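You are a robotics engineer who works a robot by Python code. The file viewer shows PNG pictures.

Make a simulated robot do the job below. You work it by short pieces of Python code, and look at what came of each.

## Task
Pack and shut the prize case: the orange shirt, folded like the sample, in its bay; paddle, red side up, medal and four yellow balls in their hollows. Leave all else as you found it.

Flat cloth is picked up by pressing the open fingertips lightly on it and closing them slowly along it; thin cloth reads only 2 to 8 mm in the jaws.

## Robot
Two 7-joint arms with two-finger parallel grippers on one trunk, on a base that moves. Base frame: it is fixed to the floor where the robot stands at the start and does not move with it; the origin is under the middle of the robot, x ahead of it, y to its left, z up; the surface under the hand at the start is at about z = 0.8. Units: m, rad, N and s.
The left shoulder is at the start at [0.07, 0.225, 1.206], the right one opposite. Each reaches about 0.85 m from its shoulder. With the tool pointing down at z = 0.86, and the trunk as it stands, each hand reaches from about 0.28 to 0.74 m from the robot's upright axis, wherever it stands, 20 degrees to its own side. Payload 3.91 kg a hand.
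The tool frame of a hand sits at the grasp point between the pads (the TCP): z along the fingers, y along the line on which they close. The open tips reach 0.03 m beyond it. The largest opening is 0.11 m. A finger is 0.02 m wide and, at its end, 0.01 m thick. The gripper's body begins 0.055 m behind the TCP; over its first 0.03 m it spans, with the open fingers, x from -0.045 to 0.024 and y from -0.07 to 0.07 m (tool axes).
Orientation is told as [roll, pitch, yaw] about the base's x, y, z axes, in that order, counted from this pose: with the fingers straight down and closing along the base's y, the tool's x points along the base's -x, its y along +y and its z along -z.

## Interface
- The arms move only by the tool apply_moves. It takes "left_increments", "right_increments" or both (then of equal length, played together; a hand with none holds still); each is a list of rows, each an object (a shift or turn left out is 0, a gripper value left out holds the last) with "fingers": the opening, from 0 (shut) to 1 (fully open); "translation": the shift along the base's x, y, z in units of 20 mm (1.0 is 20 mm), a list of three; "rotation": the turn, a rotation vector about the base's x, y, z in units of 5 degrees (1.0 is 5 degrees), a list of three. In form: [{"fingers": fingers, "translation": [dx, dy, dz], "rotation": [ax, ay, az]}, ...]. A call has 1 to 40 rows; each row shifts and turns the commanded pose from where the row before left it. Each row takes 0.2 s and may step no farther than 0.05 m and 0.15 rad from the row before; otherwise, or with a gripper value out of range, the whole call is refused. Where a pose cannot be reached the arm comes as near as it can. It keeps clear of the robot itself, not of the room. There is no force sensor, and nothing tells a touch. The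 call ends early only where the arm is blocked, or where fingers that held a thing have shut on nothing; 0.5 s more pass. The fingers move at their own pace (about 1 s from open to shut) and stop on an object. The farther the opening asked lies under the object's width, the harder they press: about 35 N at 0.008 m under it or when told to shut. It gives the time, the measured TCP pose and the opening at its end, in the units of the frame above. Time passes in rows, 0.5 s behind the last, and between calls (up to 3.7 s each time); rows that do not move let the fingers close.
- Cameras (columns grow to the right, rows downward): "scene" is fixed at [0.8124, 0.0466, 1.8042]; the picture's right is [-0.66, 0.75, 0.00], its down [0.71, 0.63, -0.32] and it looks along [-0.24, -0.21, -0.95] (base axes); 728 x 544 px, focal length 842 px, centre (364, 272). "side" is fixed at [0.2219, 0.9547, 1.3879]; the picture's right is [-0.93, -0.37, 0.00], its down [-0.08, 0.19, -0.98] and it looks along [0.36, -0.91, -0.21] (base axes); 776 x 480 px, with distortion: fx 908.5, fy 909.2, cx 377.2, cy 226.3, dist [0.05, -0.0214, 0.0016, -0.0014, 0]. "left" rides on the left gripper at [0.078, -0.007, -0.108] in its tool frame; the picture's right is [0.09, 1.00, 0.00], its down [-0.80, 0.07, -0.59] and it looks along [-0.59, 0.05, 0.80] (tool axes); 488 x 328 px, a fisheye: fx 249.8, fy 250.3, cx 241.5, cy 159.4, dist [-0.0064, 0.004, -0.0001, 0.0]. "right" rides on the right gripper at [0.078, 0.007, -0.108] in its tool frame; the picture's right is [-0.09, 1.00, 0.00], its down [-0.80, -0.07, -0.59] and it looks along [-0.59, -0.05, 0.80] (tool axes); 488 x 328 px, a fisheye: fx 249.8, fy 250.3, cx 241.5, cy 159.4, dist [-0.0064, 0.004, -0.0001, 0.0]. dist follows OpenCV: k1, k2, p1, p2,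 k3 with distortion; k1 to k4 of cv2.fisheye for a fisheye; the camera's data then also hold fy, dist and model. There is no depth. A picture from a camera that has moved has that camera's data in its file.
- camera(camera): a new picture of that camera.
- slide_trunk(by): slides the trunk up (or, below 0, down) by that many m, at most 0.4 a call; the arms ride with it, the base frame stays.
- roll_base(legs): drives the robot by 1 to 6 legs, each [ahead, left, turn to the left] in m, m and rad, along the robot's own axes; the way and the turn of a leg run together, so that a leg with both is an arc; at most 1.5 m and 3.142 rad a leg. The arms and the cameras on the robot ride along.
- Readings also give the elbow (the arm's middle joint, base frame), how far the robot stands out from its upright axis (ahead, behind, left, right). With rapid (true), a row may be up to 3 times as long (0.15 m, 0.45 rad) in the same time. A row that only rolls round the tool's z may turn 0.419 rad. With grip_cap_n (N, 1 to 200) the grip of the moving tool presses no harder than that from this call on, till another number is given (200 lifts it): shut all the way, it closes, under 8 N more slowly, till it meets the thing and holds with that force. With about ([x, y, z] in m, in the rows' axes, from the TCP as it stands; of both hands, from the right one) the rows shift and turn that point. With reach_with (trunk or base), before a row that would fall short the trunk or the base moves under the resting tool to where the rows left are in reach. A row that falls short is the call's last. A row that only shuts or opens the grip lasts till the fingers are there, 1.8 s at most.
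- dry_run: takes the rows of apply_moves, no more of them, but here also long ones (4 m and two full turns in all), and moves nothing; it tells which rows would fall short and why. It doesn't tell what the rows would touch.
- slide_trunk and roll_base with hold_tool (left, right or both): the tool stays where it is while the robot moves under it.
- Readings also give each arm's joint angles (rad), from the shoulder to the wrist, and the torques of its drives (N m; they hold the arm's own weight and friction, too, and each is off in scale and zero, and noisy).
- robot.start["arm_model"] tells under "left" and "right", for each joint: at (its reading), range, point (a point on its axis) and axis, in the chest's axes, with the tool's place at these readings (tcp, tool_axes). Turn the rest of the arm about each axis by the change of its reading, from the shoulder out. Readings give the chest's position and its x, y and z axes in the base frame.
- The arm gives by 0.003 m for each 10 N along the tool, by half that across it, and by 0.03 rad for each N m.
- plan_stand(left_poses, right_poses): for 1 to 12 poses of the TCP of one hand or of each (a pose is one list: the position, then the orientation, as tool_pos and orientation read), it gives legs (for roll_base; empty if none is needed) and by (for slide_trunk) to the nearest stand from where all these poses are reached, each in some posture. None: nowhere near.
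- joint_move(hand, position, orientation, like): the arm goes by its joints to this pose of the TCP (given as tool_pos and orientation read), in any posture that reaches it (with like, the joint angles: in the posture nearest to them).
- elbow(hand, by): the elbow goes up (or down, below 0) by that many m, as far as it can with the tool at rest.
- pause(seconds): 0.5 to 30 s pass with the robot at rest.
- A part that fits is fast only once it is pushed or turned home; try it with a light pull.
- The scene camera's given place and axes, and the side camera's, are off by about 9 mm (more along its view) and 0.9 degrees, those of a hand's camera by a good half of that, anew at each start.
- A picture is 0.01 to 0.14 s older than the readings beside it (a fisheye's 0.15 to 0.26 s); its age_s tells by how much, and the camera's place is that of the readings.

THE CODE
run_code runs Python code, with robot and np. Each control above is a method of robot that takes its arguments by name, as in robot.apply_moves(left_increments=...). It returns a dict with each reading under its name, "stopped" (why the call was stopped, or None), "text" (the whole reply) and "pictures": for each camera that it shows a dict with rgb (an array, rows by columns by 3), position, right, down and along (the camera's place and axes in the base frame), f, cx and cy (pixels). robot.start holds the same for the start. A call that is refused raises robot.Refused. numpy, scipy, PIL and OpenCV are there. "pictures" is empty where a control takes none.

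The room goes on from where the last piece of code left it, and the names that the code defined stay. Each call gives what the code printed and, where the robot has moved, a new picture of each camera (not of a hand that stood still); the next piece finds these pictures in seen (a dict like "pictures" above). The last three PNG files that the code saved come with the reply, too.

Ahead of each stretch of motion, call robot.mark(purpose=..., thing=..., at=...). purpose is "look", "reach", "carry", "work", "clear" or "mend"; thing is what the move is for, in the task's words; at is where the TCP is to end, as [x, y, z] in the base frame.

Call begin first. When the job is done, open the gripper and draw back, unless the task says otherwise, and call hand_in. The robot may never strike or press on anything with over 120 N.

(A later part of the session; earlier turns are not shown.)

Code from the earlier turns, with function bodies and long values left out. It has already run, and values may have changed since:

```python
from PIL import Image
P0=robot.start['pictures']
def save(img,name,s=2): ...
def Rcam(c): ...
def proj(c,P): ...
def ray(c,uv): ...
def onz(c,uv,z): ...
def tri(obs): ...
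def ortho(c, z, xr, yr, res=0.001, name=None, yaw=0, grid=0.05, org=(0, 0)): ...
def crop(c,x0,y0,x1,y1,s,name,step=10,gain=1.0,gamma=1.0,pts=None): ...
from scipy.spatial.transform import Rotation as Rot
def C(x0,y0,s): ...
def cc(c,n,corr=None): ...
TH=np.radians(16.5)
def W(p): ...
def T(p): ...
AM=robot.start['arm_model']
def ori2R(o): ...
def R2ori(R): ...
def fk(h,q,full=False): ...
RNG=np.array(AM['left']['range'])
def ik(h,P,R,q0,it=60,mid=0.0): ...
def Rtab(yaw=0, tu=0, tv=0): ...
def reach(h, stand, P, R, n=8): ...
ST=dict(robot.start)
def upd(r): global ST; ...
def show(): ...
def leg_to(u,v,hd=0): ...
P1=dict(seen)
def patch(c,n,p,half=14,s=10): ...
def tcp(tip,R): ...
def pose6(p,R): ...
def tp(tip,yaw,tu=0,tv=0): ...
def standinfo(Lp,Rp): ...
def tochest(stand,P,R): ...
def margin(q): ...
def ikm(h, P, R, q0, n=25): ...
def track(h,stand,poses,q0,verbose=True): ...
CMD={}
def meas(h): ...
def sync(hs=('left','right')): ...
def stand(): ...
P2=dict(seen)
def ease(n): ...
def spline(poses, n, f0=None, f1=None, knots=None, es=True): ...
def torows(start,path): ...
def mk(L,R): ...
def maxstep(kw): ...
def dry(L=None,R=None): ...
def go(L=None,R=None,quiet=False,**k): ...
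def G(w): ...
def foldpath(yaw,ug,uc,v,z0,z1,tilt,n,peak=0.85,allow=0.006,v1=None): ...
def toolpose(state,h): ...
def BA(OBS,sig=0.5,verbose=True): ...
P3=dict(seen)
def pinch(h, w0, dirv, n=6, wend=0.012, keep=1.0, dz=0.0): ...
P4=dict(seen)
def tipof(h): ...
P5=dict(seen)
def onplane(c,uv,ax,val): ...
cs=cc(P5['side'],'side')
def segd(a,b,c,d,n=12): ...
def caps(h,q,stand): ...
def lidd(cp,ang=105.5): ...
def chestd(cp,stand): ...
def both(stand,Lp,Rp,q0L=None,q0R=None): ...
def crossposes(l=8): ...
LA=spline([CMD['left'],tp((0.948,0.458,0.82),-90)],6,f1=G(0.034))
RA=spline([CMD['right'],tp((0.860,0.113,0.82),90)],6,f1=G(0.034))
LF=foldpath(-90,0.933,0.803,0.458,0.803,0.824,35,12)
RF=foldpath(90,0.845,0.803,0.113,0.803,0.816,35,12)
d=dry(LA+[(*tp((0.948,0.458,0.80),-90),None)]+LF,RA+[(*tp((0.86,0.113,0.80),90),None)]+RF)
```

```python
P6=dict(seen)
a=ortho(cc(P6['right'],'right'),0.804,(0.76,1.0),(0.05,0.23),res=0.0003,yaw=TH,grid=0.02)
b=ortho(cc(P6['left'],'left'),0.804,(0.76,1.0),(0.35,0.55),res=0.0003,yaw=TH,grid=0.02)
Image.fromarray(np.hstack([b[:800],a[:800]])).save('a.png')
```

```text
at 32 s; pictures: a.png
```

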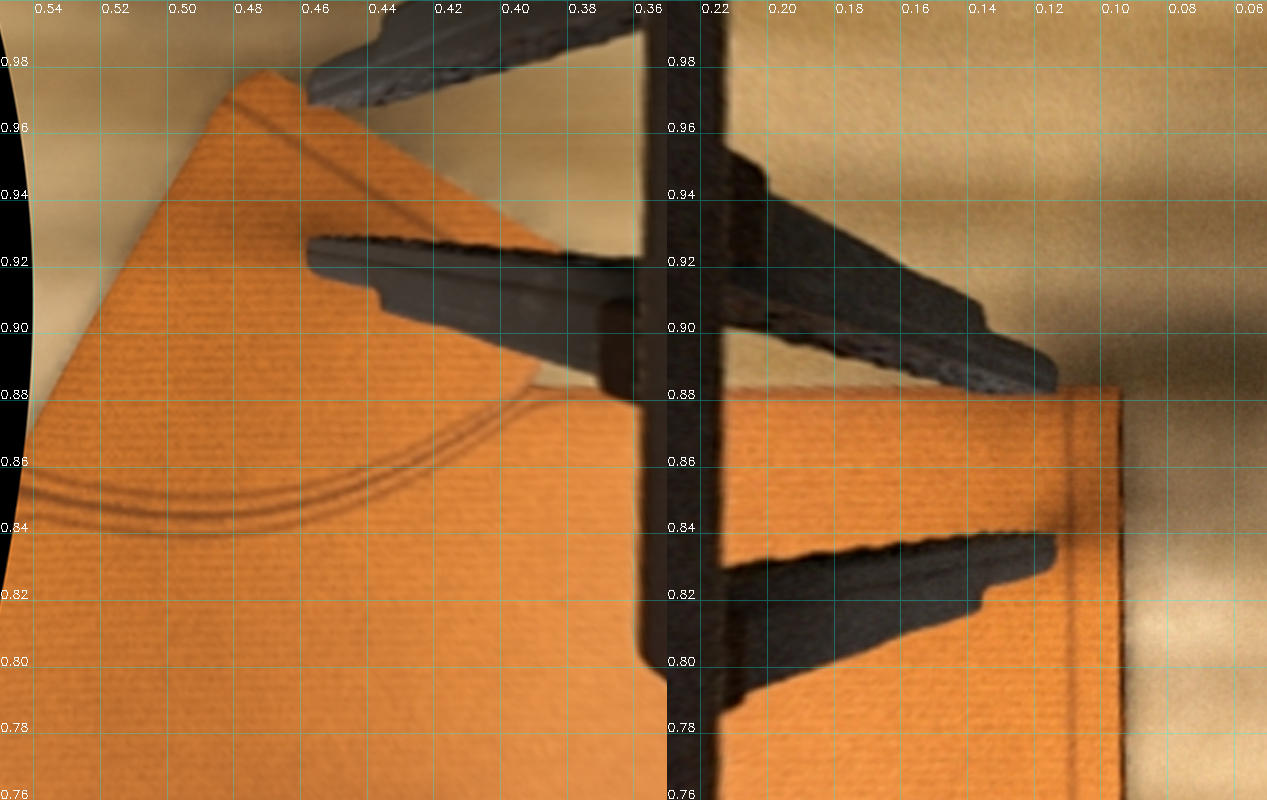

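```python
LA=spline([CMD['left'],tp((0.948,0.461,0.7998),-90)],5)
RA=spline([CMD['right'],tp((0.860,0.113,0.7988),90)],5)
r=go(LA,RA)
zl,zr=meas('left')[0][2]-0.03,meas('right')[0][2]-0.03
if zl-0.7998>0.0015 and zr-0.7988>0.0024:
    robot.mark(purpose='work',thing='orange shirt: pinch and fold the far side in',at=W([0.68,0.46,0.85]).tolist())
    r=go(pinch('left',0.034,(-1,0,0),n=5),pinch('right',0.0355,(-1,0,0),n=5))
```

```text
left at [0.9482 0.4596 0.8326] err mm [ 0.2 -1.4  2.8] deg [-0.  -0.4 -0. ] gap 0.0338 q [1.59, 0.087, -2.204, 0.792, -1.096, 0.436, 0.808] tq [18.0, -0.08, 2.46, -3.42, -0.28, 0.11, 0.04]
right at [0.8591 0.1132 0.8323] err mm [-0.9  0.2  3.5] deg [ 0.1  0.3 -0.1] gap 0.0317 q [1.709, 0.574, -2.175, 1.426, -1.063, 0.19, 0.867] tq [15.45, -1.57, 5.99, -2.05, 0.23, -0.18, 0.07]
left at [0.9349 0.4598 0.8327] err mm [ 1.4 -1.2  2.9] deg [-0.  -0.2 -0. ] gap 0.0042 q [1.609, 0.141, -2.169, 0.904, -1.101, 0.379, 0.845] tq [16.99, -0.2, 3.38, -2.25, -0.4, 0.24, 0.09]
right at [0.8452 0.1136 0.8325] err mm [0.4 0.6 3.7] deg [ 0.2 -0.4 -0.2] gap 0.0047 q [1.719, 0.621, -2.168, 1.511, -1.058, 0.141, 0.897] tq [14.39, -0.85, 4.91, -0.69, -0.34, 0.17, 0.06]
at 36 s; pictures: scene, right, left, side
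```

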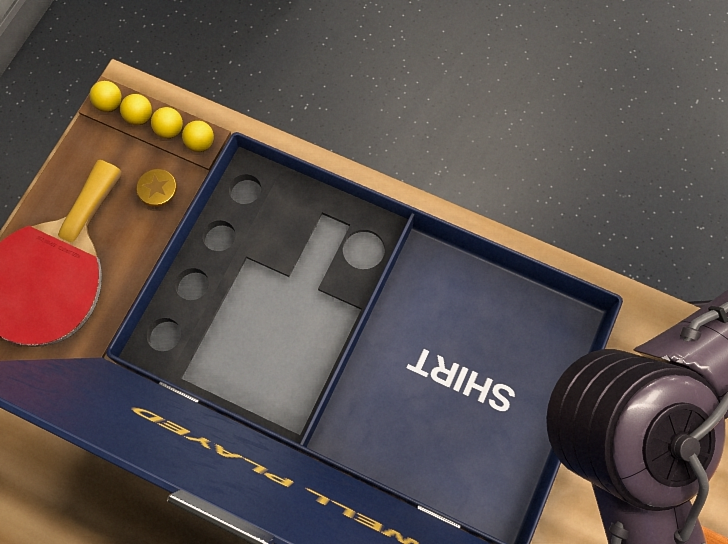

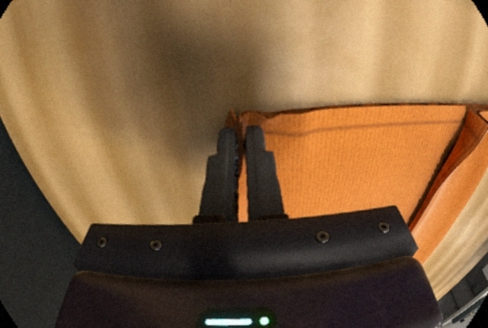

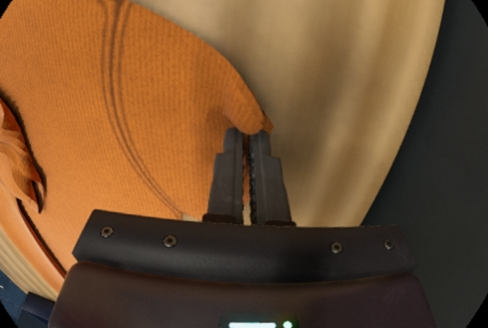

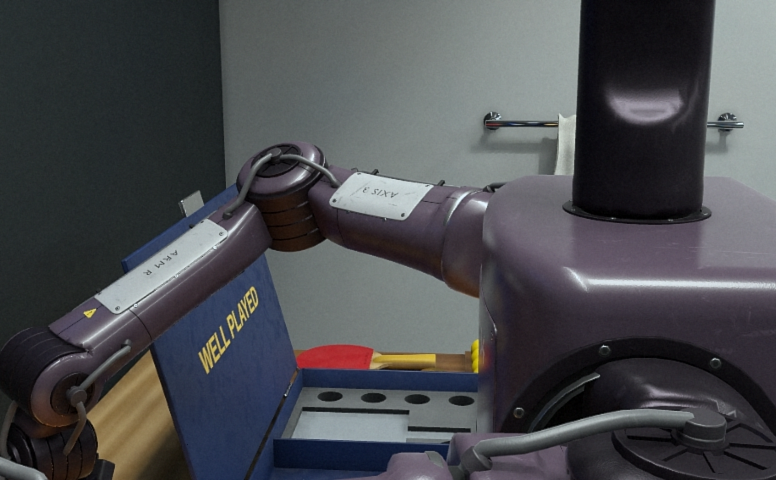

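```python
LF=foldpath(-90,0.9335,0.801,0.461,0.803,0.824,32,16); RF=foldpath(90,0.8448,0.801,0.113,0.803,0.815,38,16)
d=dry(LF,RF)
if 'every row' in d['text']: r=go(LF,RF)
```

```text
every row is in reach
left at [0.6582 0.4601 0.8496] err mm [-0.4 -0.9  0.2] deg [ 0.2 -0.1  0.2] gap 0.0034 q [1.66, 0.407, -2.234, 2.372, -1.283, -0.904, 1.984] tq [12.21, 0.13, 4.19, 2.42, -0.7, -0.09, 0.03]
right at [0.7437 0.1125 0.8397] err mm [-1.  -0.5  1.1] deg [ 0.2  0.2 -0.1] gap 0.0044 q [1.496, 1.201, -2.171, 2.267, -0.428, -0.906, 0.559] tq [10.0, -0.06, 6.14, 3.15, 0.87, -0.21, 0.01]
at 41 s; pictures: scene, right, left, side
```

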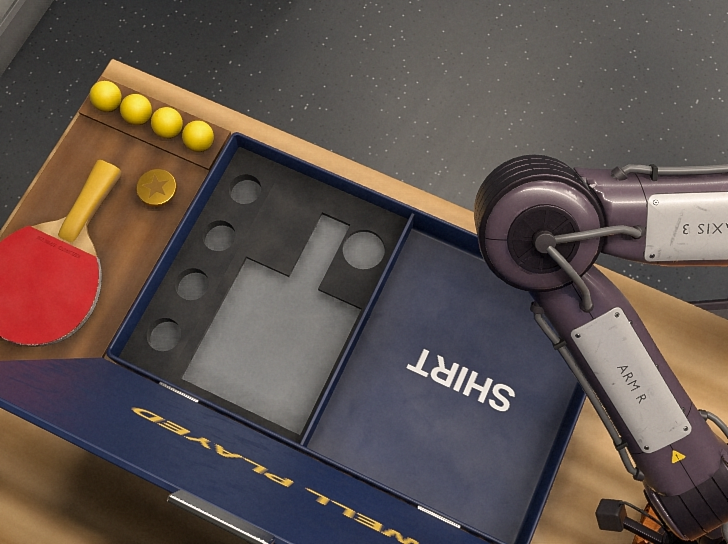

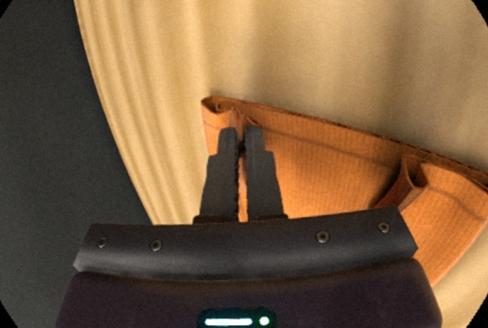

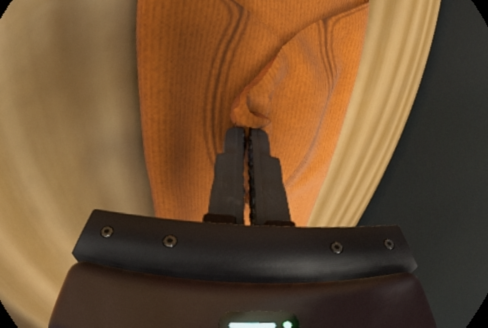

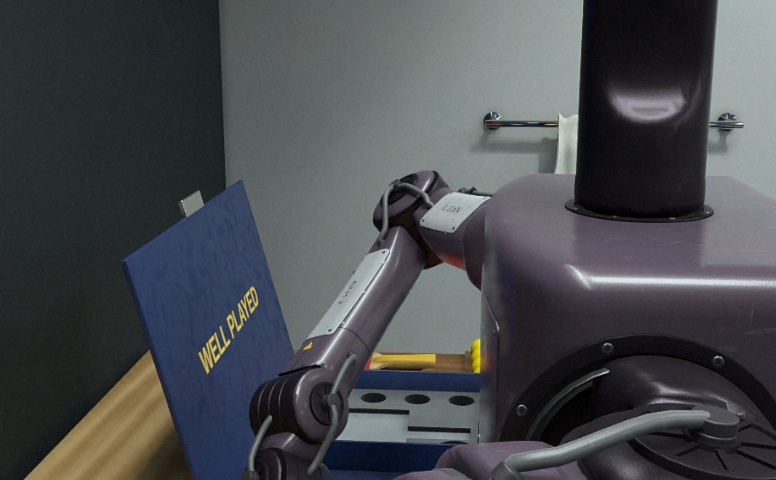

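```python
P7=dict(seen)
a=ortho(cc(P7['right'],'right'),0.807,(0.57,0.85),(0.05,0.30),res=0.0004,yaw=TH,grid=0.02)
b=ortho(cc(P7['left'],'left'),0.807,(0.57,0.85),(0.30,0.62),res=0.0004,yaw=TH,grid=0.02)
Image.fromarray(np.hstack([b[:700],a[:700]])).save('a.png')
# batch kinematics
ZER={h:fk(h,np.zeros(7),True) for h in AM}
def skew(a): return np.array([[0,-a[2],a[1]],[a[2],0,-a[0]],[-a[1],a[0],0]])
def fkb(h,Q):
    p0,Rz,pts0,ax0=ZER[h]; N=len(Q); R=np.tile(np.eye(3),(N,1,1)); t=np.zeros((N,3)); pts=np.zeros((N,7,3)); ax=np.zeros((N,7,3))
    for i in range(7):
        K=skew(ax0[i]); pts[:,i]=R@pts0[i]+t; ax[:,i]=R@ax0[i]
        Ri=np.eye(3)+np.sin(Q[:,i])[:,None,None]*K+(1-np.cos(Q[:,i]))[:,None,None]*(K@K)
        t=np.einsum('nij,nj->ni',R,pts0[i]-Ri@pts0[i])+t; R=R@Ri
    return R@p0+t,R@Rz,pts,ax
def ikb(h,P,R,Q0,it=80,mg=0.06):
    Q=np.array(Q0,float); lo,hi=RNG[:,0]+mg,RNG[:,1]-mg
    for k in range(it):
        p,r,pts,ax=fkb(h,Q)
        e=np.concatenate([P-p,0.2*Rot.from_matrix(R@r.transpose(0,2,1)).as_rotvec()],1)
        J=np.concatenate([np.cross(ax,p[:,None]-pts),0.2*ax],2).transpose(0,2,1)
        g=1/(Q-RNG[:,0]+.05)**2-1/(RNG[:,1]-Q+.05)**2
        free=np.ones_like(Q,bool)
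        for _ in range(2):
            Jf=J*free[:,None]; A=np.linalg.inv(Jf@Jf.transpose(0,2,1)+1e-4*np.eye(6)); Jp=Jf.transpose(0,2,1)@A
            z=np.clip(0.01*g,-0.05,0.05)*free*(k<it-12)
            dq=np.einsum('nij,nj->ni',Jp,e-np.einsum('nij,nj->ni',Jf,z))+z
            free&=~(((Q<=lo+1e-4)&(dq<0))|((Q>=hi-1e-4)&(dq>0)))
        dq*=np.minimum(1,0.25/(np.abs(dq).max(1)+1e-9))[:,None]
        Q=np.clip(Q+dq,lo,hi)
    return Q,np.linalg.norm(e,axis=1)
def pairmap(hd,z,yl,yr,tv=0,l=8,cz=1.206,half=0.07):
    # midpoint of the hands relative to the base, in table axes
    du=np.arange(0.34,0.62,0.04); dv=np.arange(0.3,-0.46,-0.04); ok=None
    for h,o,yaw,tu,q0 in (('left',half,yl,-l,[1.9,0.3,-2.1,1.6,-1.1,0.3,-0.3]),('right',-half,yr,l,[1.8,0.6,-2.1,2.0,-1.1,0,2.0])):
        PR=[tochest((0,0,hd,cz),*tp((a+o,b,z),yaw,tu,tv)) for a in du for b in dv]
        Q,e=ikb(h,np.array([x[0] for x in PR]),np.array([x[1] for x in PR]),np.tile(q0,(len(PR),1)))
        g=(e<1e-3).reshape(len(du),len(dv)); ok=g*1 if ok is None else ok+2*g
    return [''.join('.LR#'[x] for x in row) for row in ok]
print('dv from 0.30 to -0.42 by 0.04; rows du 0.34..0.58; columns z=.803, .92, 1.02, .83(tilt)')
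for hd in (0,-20,-40):
    for yl,yr in ((-180,0),(-160,25)):
        print(hd,yl,yr)
        M=[pairmap(hd,0.803,yl,yr),pairmap(hd,0.92,yl,yr),pairmap(hd,1.02,yl,yr),pairmap(hd,0.83,yl,yr,-20)]
        for i in range(len(M[0])): print('  ',*[m[i] for m in M])
```

```text
dv from 0.30 to -0.42 by 0.04; rows du 0.34..0.58; columns z=.803, .92, 1.02, .83(tilt)
0 -180 0
   LLLLLLLLLLLL.RRRRRR LLLLLLLLLLLL......R LLLLLLLLLLLL......R LLLLLLLLLLLLLL....R
   LLLLLLLLLLL.RRRRRRR LLLLLLLLLLLL.....RR LLLLLLLLLLL.......R LLLLLLLLLLLLLL..RRR
   LLLLLLLLLLLRRRRRRRR LLLLLLLLLLL..RRRRRR LLLLLLLLLLL..RR...R LLLLLLLLLLLLL..RRRR
   LLLLLLLLLLRRRRRRRRR LLLLLLLLLL..RRRRR.R LLLLLLLLLL..RRRR... LLLLLLLLLLLLL.RRRRR
   LLLL#LLL#RRRRRRRRRR LLLLLLLLL..RRRRRRRR LLLLLLLLL..RRRRRR.. LLLLLLLLLLLL.RRRRRR
   LLLL##RRRRRRRRRRRRR LLLLLLL..RRRRRRRRRR ..........RRRRRRRR. LLLLLLLLLL.RRRRRRRR
   ....RRRRRRRRRRRRRRR ....RRRRRRRRRRRRRRR ....RRRRRRRRRRRRRRR ....LL.RRRRRRRRRRRR
0 -160 25
   LLLLLLLLLL##RRRRRRR LLLLLLLLLLLL......R LLLLLLLLLLLL......R LLLLLLLLLLLLLL....R
   LLLLLLLL###RRRRRRRR LLLLLLLLLLLL....RRR LLLLLLLLLLL.......R LLLLLLLLLLLLL#RRRRR
   LLLL#######RRRRRRRR LLLLLLLLL##RRRRRRRR LLLLLLLLL##RRRR.... LLLLLLLLLLL##RRRRRR
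   LLLL######RRRRRRRRR LLLL######RRRRRRR.R LLL#######RRRRRR... LLLLLLL######RRRRRR
   LLLL#####RRRRRRRRRR LLLL#####RRRRRRRRRR LLLL#####RRRRRRRR.. LLLLLLL#####RRRRRRR
   LLLL##RRRRRRRRRRRRR LLLL###RRRRRRRRRRRR ....RRRRRRRRRRRRRR. LLLLLLL###RRRRRRRRR
   ....RRRRRRRRRRRRRRR ....RRRRRRRRRRRRRRR ....RRRRRRRRRRRRRRR ....LL.RRRRRRRRRRRR
-20 -180 0
   LLLLLLLLLLLL###RRRR ...LLLLLLLLLL##RRRR ....LLLLLLLLL##RRRR LLLLLLLLLLLLLLL###R
   LLLLLLLLLL#####RRRR ...LLLLLLLLL###RRRR ....LLLLLLLLL##RRRR LLLLLLLLLLLLLLL##RR
   LLLLLLLL######RRRRR ..LLLLLLLLL####RRRR ....LLLLLLLL###RRRR LLLLLLLLLLLLL####RR
   LLLLLL########RRRRR ..LLLLLLL#####RRRRR ....LLLLLL####RRRRR LLLLLLLLLLLL#####RR
   LLLLLLL######RRRRRR LLLLLLL######RRRRRR ....LLL######RRRRRR LLLLLLLLLL######RRR
   LLLLLLL####RRRRRRRR LLLLLLL#####RRRRRRR ....LLL####RRRRRRRR LLLLLLLLLL#####RRRR
   LLLLLLLL#RRRRRRRRRR LLLLLLLL##RRRRRRRRR .....LLLRRRRRRRRRRR LLLLLLLLLLL##RRRRRR
-20 -160 25
   LLLLLL#########RRRR ...LLLLLL######RRRR ....LLLLL######RRRR LLLLLLLLLLL#######R
   LLLLLL#########RRRR ...LLL#########RRRR ....LL#########RRRR LLLLLLLLLL#######RR
   LLLLLL########RRRRR ..LLLL#########RRRR ....LL#########RRRR LLLLLLLLLL#######RR
   LLLLLL########RRRRR ..LLLL########RRRRR ....LL########RRRRR LLLLLLLLLL#######RR
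   LLLLLLL######RRRRRR LLLLLLL######RRRRRR ....LLL######RRRRRR LLLLLLLLLL######RRR
   LLLLLLL####RRRRRRRR LLLLLLL#####RRRRRRR ....LLL####RRRRRRRR LLLLLLLLLL#####RRRR
   LLLLLLLL#RRRRRRRRRR LLLLLLLL##RRRRRRRRR .....LLLRRRRRRRRRRR LLLLLLLLLLL##RRRRRR
-40 -180 0
   LLLLLLLL##########R .......LLLL######## ........LLL######## LLLLLLLLLLLLL######
   LLLLLLLLL#########R .......LL#########R ........L#########R LLLLLLLLLLLL#######
   LLLLLLLLL########RR .......LL#########R ........L########RR LLLLLLLLLLLL#######
   LLLLLLLLL########RR LLLL...LL########RR ........L#######RRR LLLLLLLLLLLLL######
   LLLLLLLLLL######RRR LLL....LLL######RRR ..LL.....L#####RRRR LLLLLLLLLLLLL######
   LLLLLLLLLLLL###RRRR LLL...LLLLL####RRRR LLL......LL###RRRRR LLLLLLLLLLLLLL####R
   LLLLLLLLLLLLL.RRRRR LL...LLLLLLLL#RRRRR .........LLL..RRRRR LLLLLLLLLLLLLL###RR
-40 -160 25
   LLLLLLLL##########R .......L########### ........########### LLLLLLLLLLLL#######
   LLLLLLLLL#########R .......LL#########R ........##########R LLLLLLLLLLLL#######
   LLLLLLLLL########RR ...L...LL#########R ........L########RR LLLLLLLLLLLL#######
   LLLLLLLLL########RR LLLL...LL########RR ........L#######RRR LLLLLLLLLLLLL######
   LLLLLLLLLL######RRR LLL....LLL######RRR ..LL.....L#####RRRR LLLLLLLLLLLLL######
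   LLLLLLLLLLLL###RRRR LLL...LLLLL####RRRR LLL......LL###RRRRR LLLLLLLLLLLLLL####R
   LLLLLLLLLLLLL.RRRRR LL...LLLLLLLL#RRRRR .........LLL..RRRRR LLLLLLLLLLLLLL###RR
at 41 s; pictures: a.png
```

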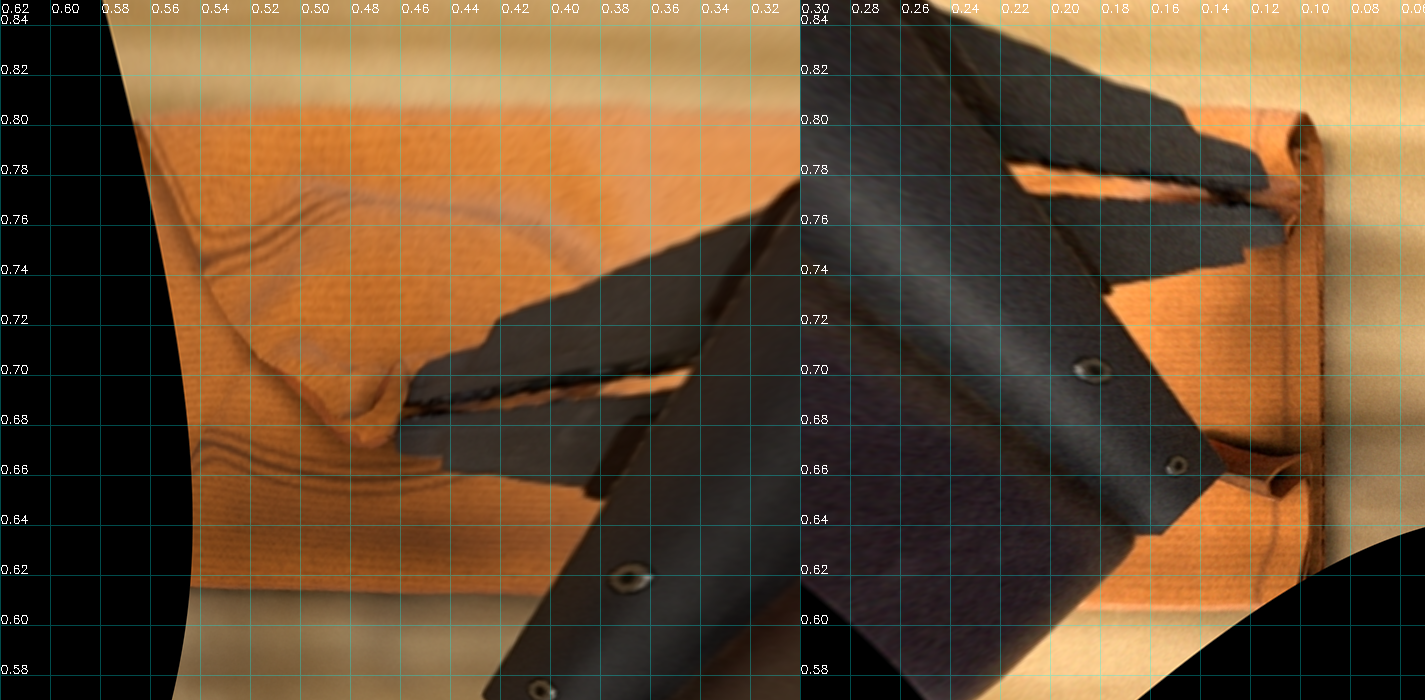

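```python
def bytrail(yaw,tr,gap,tilt,dirv,lean=(0,0)):
    # tr: tip of the trailing finger's pad; dirv: way of travel; tilt>0: fingers point back against the travel
    d=np.array(dirv,float); R=Rtab(yaw,lean[0]-tilt*d[0],lean[1]-tilt*d[1]); y=R[:,1]*np.sign(R[:,1]@d)
    return tcp(np.array(tr)+y*gap/2,R),R,G(gap)
D=(-1,0,0)
Rr=[bytrail(90,(u,0.113,z),g,t,D) for u,z,g,t in [(0.768,0.8205,0.016,38),(0.768,0.8225,0.02,35),(0.768,0.8225,0.026,28),(0.768,0.821,0.032,21),(0.768,0.818,0.036,14),(0.768,0.814,0.036,7),(0.766,0.810,0.036,0),(0.757,0.8085,0.036,-3),(0.746,0.808,0.036,-5),(0.735,0.808,0.036,-5),(0.725,0.809,0.036,-5),(0.72,0.822,0.036,-4),(0.72,0.845,0.036,-2),(0.72,0.87,0.036,0),(0.72,0.885,0.036,0)]]
Ll=[bytrail(-90,(u,0.461,z),g,t,D) for u,z,g,t in [(0.680,0.829,0.016,32),(0.680,0.830,0.02,29),(0.681,0.830,0.026,24),(0.682,0.828,0.032,18),(0.683,0.825,0.036,12),(0.684,0.821,0.036,6),(0.682,0.817,0.036,0),(0.671,0.8145,0.036,-3),(0.658,0.8135,0.036,-5),(0.645,0.813,0.036,-5),(0.633,0.814,0.036,-5),(0.630,0.826,0.036,-4),(0.645,0.85,0.036,-2),(0.67,0.872,0.036,0),(0.69,0.885,0.036,0)]]
print(maxstep(mk(Ll,Rr)))
robot.mark(purpose='work',thing='orange shirt: let go and smooth the far flap',at=W([0.672,0.461,0.915]).tolist())
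d=dry(Ll,Rr)
if 'every row' in d['text']: r=go(Ll,Rr)
```

```text
{'left_increments': (np.float64(0.032), np.float64(0.105), 15), 'right_increments': (np.float64(0.024), np.float64(0.122), 15)}
every row is in reach
left at [0.6717 0.4614 0.9159] err mm [-0.3  0.4  0.9] deg [-0.1  0.1 -0. ] gap 0.0365 q [1.878, 0.658, -1.993, 2.236, -1.239, 0.049, 1.536] tq [13.17, -0.48, 5.72, -0.95, -0.36, 0.2, 0.04]
right at [0.7007 0.1132 0.9161] err mm [-1.3  0.2  1.1] deg [ 0.  -0.2  0. ] gap 0.0365 q [1.906, 0.986, -2.049, 2.189, -1.304, 0.031, 1.162] tq [11.98, -2.13, 7.12, -0.36, 0.01, 0.07, 0.03]
at 44 s; pictures: scene, right, left, side
```

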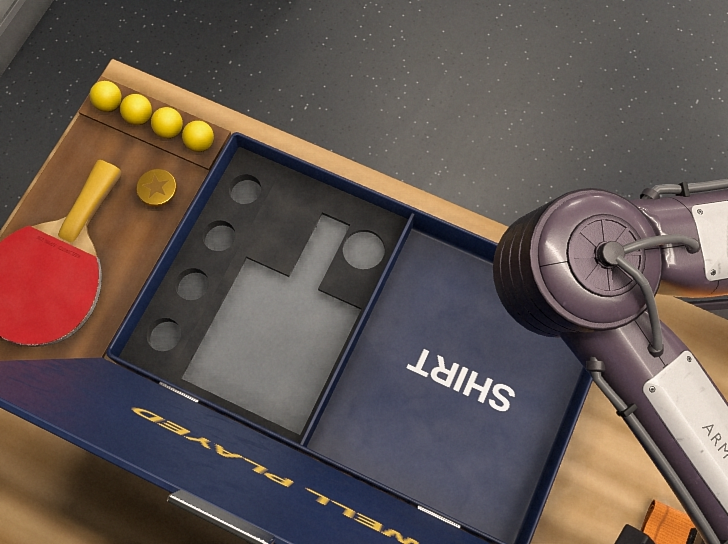

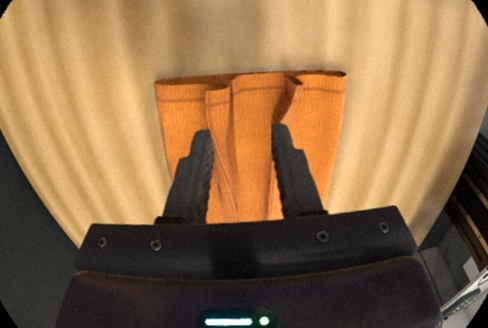

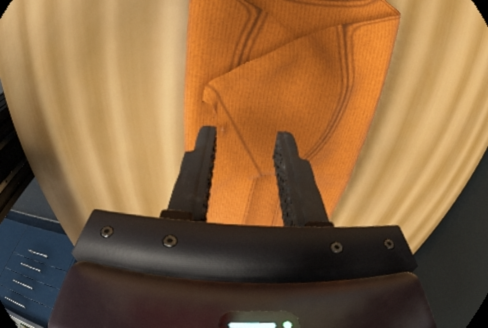

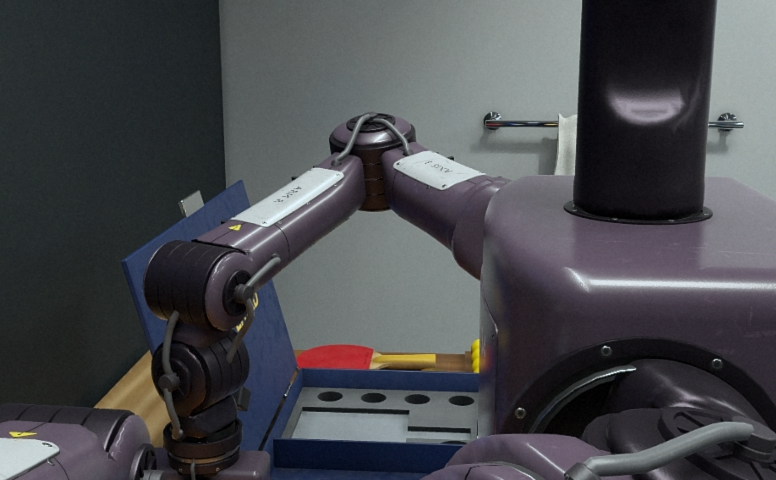

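```python
P8=dict(seen)
a=ortho(cc(P8['right'],'right'),0.807,(0.57,0.85),(0.06,0.30),res=0.0004,yaw=TH,grid=0.02)
b=ortho(cc(P8['left'],'left'),0.809,(0.57,0.85),(0.28,0.60),res=0.0004,yaw=TH,grid=0.02)
Image.fromarray(np.hstack([b[:700],a[:700]])).save('a.png')
crop(P8['right'],140,55,360,170,6,'b.png'); crop(P8['left'],170,0,410,200,5,'c.png');
```

```text
at 44 s; pictures: a.png, b.png, c.png
```

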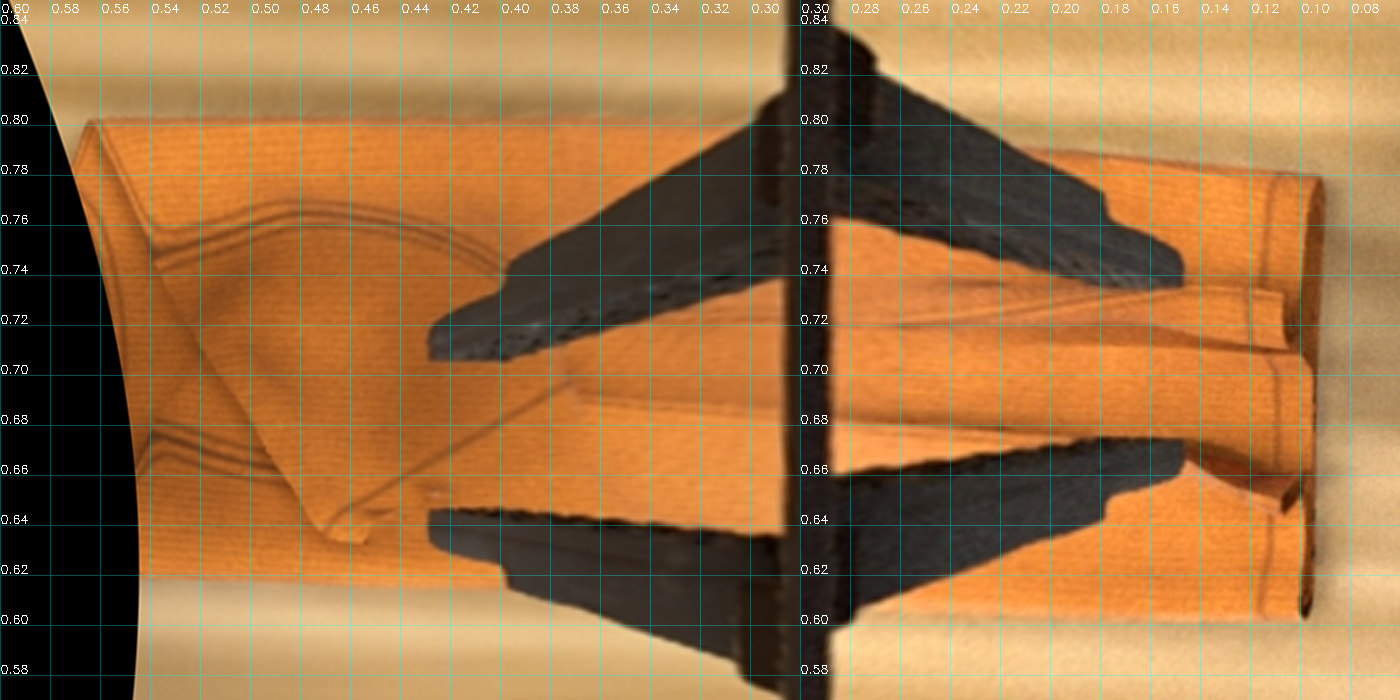

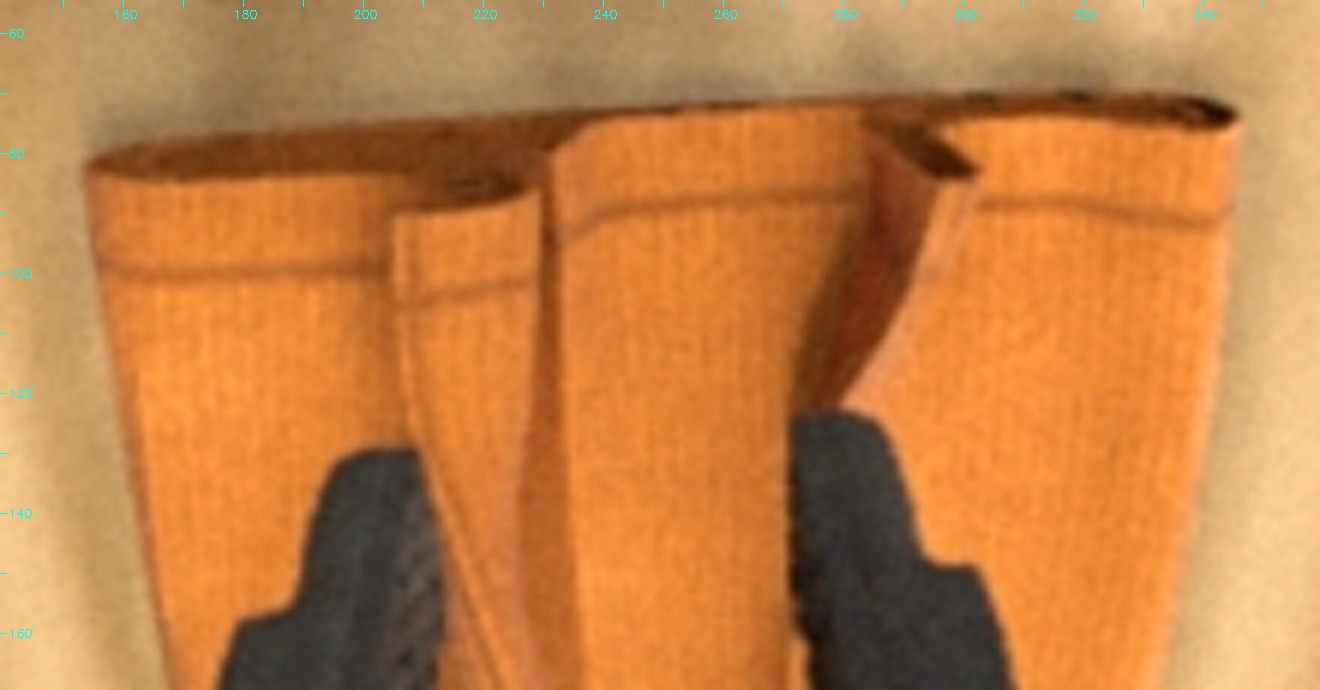

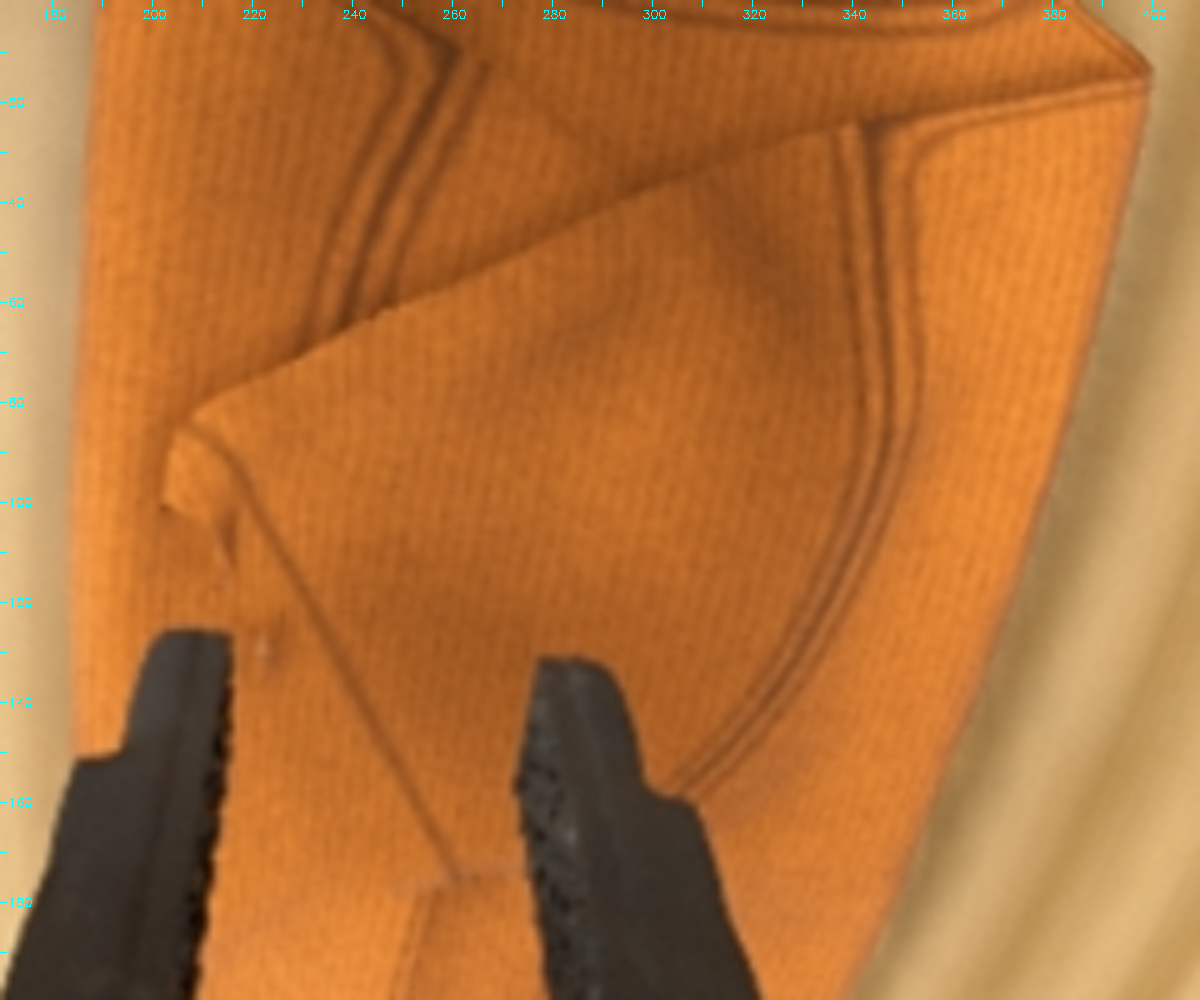

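```python
rows=[]
for z in (0.808,0.82):
    rows.append(np.hstack([ortho(cc(c,n),z,(0.74,1.04),(0.70,0.98),res=0.0006,yaw=TH,grid=0.02)[:500,:466] for c,n in ((P2['left'],'left'),(P1['right'],'right'),(P0['left'],'left'))]))
Image.fromarray(np.vstack(rows)).save('a.png')
```

```text
at 44 s; pictures: a.png
```

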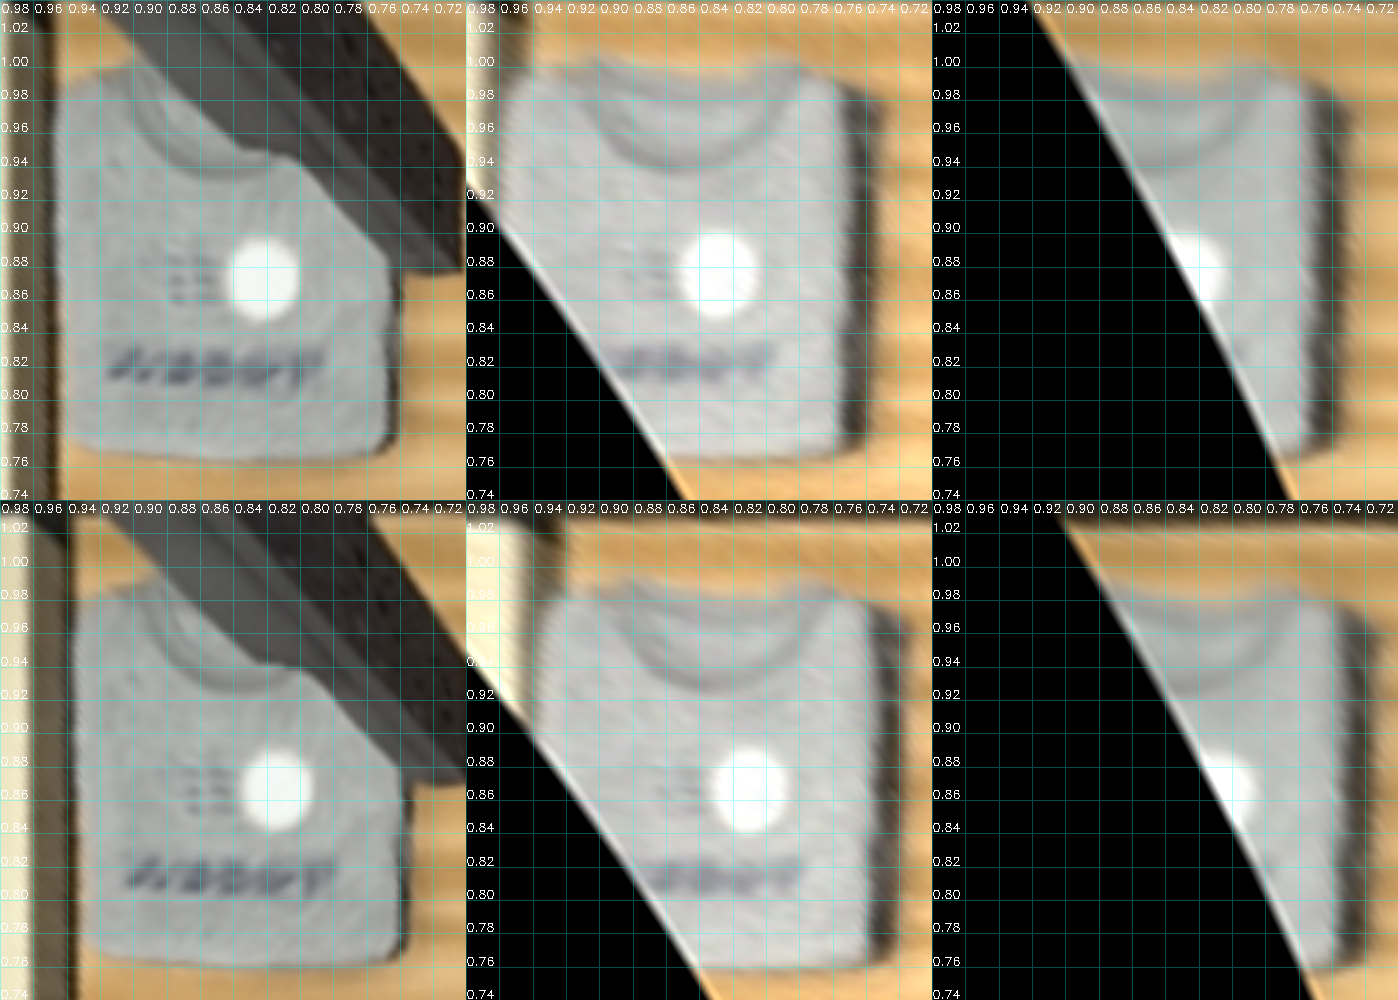

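```python
def rel(st,PR):
    cur=stand(); Rs=Rot.from_euler('z',cur[2]-st[2],degrees=True).as_matrix()
    return Rs@(np.array(PR[0])-[st[0],st[1],st[3]])+[cur[0],cur[1],cur[3]], Rs@PR[1]
def dryseq(seq):
    L=[(*rel(st,l),None) for st,l,r in seq]; R=[(*rel(st,r),None) for st,l,r in seq]
    try: return dry(L,R)
    except robot.Refused as e: print('refused',e)
def pair(v,z,yl,yr,tv=0,l=8,uc=0.6925,half=0.065):
    return tp((uc+half,v,z),yl,-l,tv),tp((uc-half,v,z),yr,l,tv)
def evalseq(seq):
    q={h:np.array([ST[h+'_joint angles']]) for h in AM}
    for st,l,r in seq:
        es={}
        for h,x in (('left',l),('right',r)):
            P,R=tochest(st,*x); q[h],e=ikb(h,P[None],R[None],q[h],it=70,mg=0.03); es[h]=e[0]
        a,b=caps('left',q['left'][0],st),caps('right',q['right'][0],st)
        d=min((round(segd(A,B,Cc,D)-r_-s,3),k,m) for k,(A,B,r_) in a.items() for m,(Cc,D,s) in b.items())
        print('  L e%.3f m%.2f'%(es['left'],margin(q['left'][0])),np.round(q['left'][0],1),'R e%.3f m%.2f'%(es['right'],margin(q['right'][0])),np.round(q['right'][0],1),'arms',d[0],d[1],d[2],'lid',*min(lidd(a),lidd(b)),'chest',*min(chestd(a,st),chestd(b,st)))
def crossseq(S1,S2,yl=-175,yr=10,l=10):
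    return [(S1,tp((0.80,0.25,0.89),-130,-5),tp((0.62,0.12,0.89),50,5)),(S1,*pair(0.128,0.86,yl,yr,0,l)),(S1,*pair(0.128,0.803,yl,yr,0,l)),(S1,*pair(0.25,0.91,yl,yr+5,0,l,0.697)),(S1,*pair(0.345,1.0,yl,yr+10,-3,l,0.70)),
     (S2,*pair(0.345,1.0,yl,yr+10,-3,l,0.70)),(S2,*pair(0.45,0.92,yl,yr+12,-6,l,0.705)),(S2,*pair(0.54,0.825,yl,yr+15,-10,l,0.71)),(S2,*pair(0.53,0.805,yl,yr+15,-18,l,0.71))]
for S1,S2 in [((0.31,0.35,-25,1.206),(0.30,0.60,-20,1.206)),((0.31,0.40,-32,1.206),(0.29,0.61,-20,1.206))]:
    s=crossseq(S1,S2); print(S1,S2); evalseq(s); dryseq(s)
```

```text
(0.31, 0.35, -25, 1.206) (0.3, 0.6, -20, 1.206)
  L e0.000 m0.27 [ 1.9  0.5 -2.1  1.6 -1.2  0.3  0.9] R e0.000 m0.33 [ 1.9  0.5 -2.   2.1 -1.1  0.   1.9] arms 0.118 j5 j5 lid 0.129 body chest 0.14 j5
  L e0.000 m0.37 [ 1.8  0.  -2.1  1.2 -1.1  0.5  0.2] R e0.000 m0.30 [ 1.7  0.5 -2.   2.1 -1.2 -0.2  2.5] arms 0.041 j5 j5 lid 0.066 body chest 0.119 cam
  L e0.000 m0.36 [ 1.6  0.  -2.1  1.1 -1.1  0.4  0.1] R e0.000 m0.34 [ 1.5  0.5 -2.   2.  -1.1 -0.3  2.4] arms 0.04 j5 j5 lid 0.068 body chest 0.13 cam
  L e0.000 m0.29 [ 1.9  0.5 -2.1  1.7 -1.2  0.4  0.2] R e0.000 m0.17 [ 1.9  0.1 -1.8  2.1 -1.2 -0.   2.8] arms 0.055 j5 j5 lid 0.187 body chest 0.076 cam
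  L e0.000 m0.04 [ 2.1  0.8 -1.9  1.9 -1.4  0.5  0. ] R e0.000 m0.06 [ 2.3 -0.2 -1.7  1.9 -1.1  0.4  2.9] arms 0.06 body body lid 0.289 body chest 0.016 j5
  L e0.000 m0.20 [ 2.1 -0.2 -2.2  1.1 -1.   1.   0.2] R e0.000 m0.18 [ 2.2  0.7 -1.9  2.2 -1.3  0.2  2.4] arms 0.044 j5 j6 lid 0.289 body chest 0.122 j5
  L e0.000 m0.42 [ 1.9  0.2 -2.1  1.5 -1.   0.5  0.1] R e0.000 m0.24 [ 2.   0.2 -1.9  2.1 -1.2  0.   2.7] arms 0.052 j5 j5 lid 0.336 elbow chest 0.098 j5
  L e0.000 m0.43 [ 1.7  0.6 -2.   1.6 -1.   0.2 -0.1] R e0.000 m0.06 [ 1.6 -0.1 -1.9  1.8 -1.4 -0.2  2.7] arms 0.053 j5 j5 lid 0.351 elbow chest 0.083 j5
  L e0.000 m0.50 [ 1.5  0.7 -1.9  1.6 -1.   0.2 -0.2] R e0.000 m0.03 [ 1.6 -0.3 -2.   1.7 -1.4 -0.2  2.7] arms 0.057 body body lid 0.382 elbow chest 0.07 j5
every row is in reach
(0.31, 0.4, -32, 1.206) (0.29, 0.61, -20, 1.206)
  L e0.000 m0.26 [ 1.9  0.5 -2.1  1.6 -1.2  0.3  1. ] R e0.000 m0.35 [ 1.9  0.5 -2.   2.  -1.1  0.1  1.7] arms 0.126 j5 j5 lid 0.129 body chest 0.171 j5
  L e0.000 m0.36 [ 1.8  0.1 -2.1  1.2 -1.1  0.5  0.2] R e0.000 m0.37 [ 1.8  0.5 -2.   2.  -1.1 -0.1  2.3] arms 0.05 j5 j5 lid 0.066 body chest 0.159 cam
  L e0.000 m0.36 [ 1.6  0.  -2.1  1.1 -1.1  0.5  0.2] R e0.000 m0.39 [ 1.6  0.5 -2.   1.9 -1.1 -0.3  2.2] arms 0.05 j5 j5 lid 0.068 body chest 0.168 cam
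  L e0.000 m0.28 [ 1.9  0.5 -2.1  1.7 -1.2  0.4  0.2] R e0.000 m0.28 [ 1.9  0.2 -1.8  2.  -1.2 -0.   2.6] arms 0.058 j5 j5 lid 0.187 body chest 0.098 j5
  L e0.000 m0.03 [ 2.1  0.9 -1.9  2.  -1.4  0.5  0.1] R e0.000 m0.21 [ 2.2 -0.2 -1.7  1.9 -1.1  0.4  2.8] arms 0.06 body body lid 0.289 body chest 0.026 j5
  L e0.000 m0.14 [ 2.1 -0.3 -2.3  1.  -0.9  1.1  0.3] R e0.000 m0.17 [ 2.2  0.7 -1.9  2.2 -1.3  0.2  2.3] arms 0.041 j5 j6 lid 0.289 body chest 0.124 elbow
  L e0.000 m0.42 [ 1.9  0.2 -2.1  1.4 -1.1  0.6  0.1] R e0.000 m0.23 [ 2.   0.3 -1.9  2.1 -1.2  0.   2.6] arms 0.05 j5 j5 lid 0.345 elbow chest 0.111 j5
  L e0.000 m0.43 [ 1.7  0.5 -2.   1.6 -1.   0.3 -0.1] R e0.000 m0.06 [ 1.6 -0.1 -1.9  1.7 -1.4 -0.2  2.6] arms 0.05 j5 j5 lid 0.357 elbow chest 0.097 j5
  L e0.000 m0.50 [ 1.5  0.6 -1.9  1.6 -1.   0.2 -0.2] R e0.000 m0.03 [ 1.6 -0.2 -2.   1.6 -1.4 -0.2  2.7] arms 0.057 body body lid 0.386 elbow chest 0.084 j5
every row is in reach
at 44 s; pictures: scene, side
```

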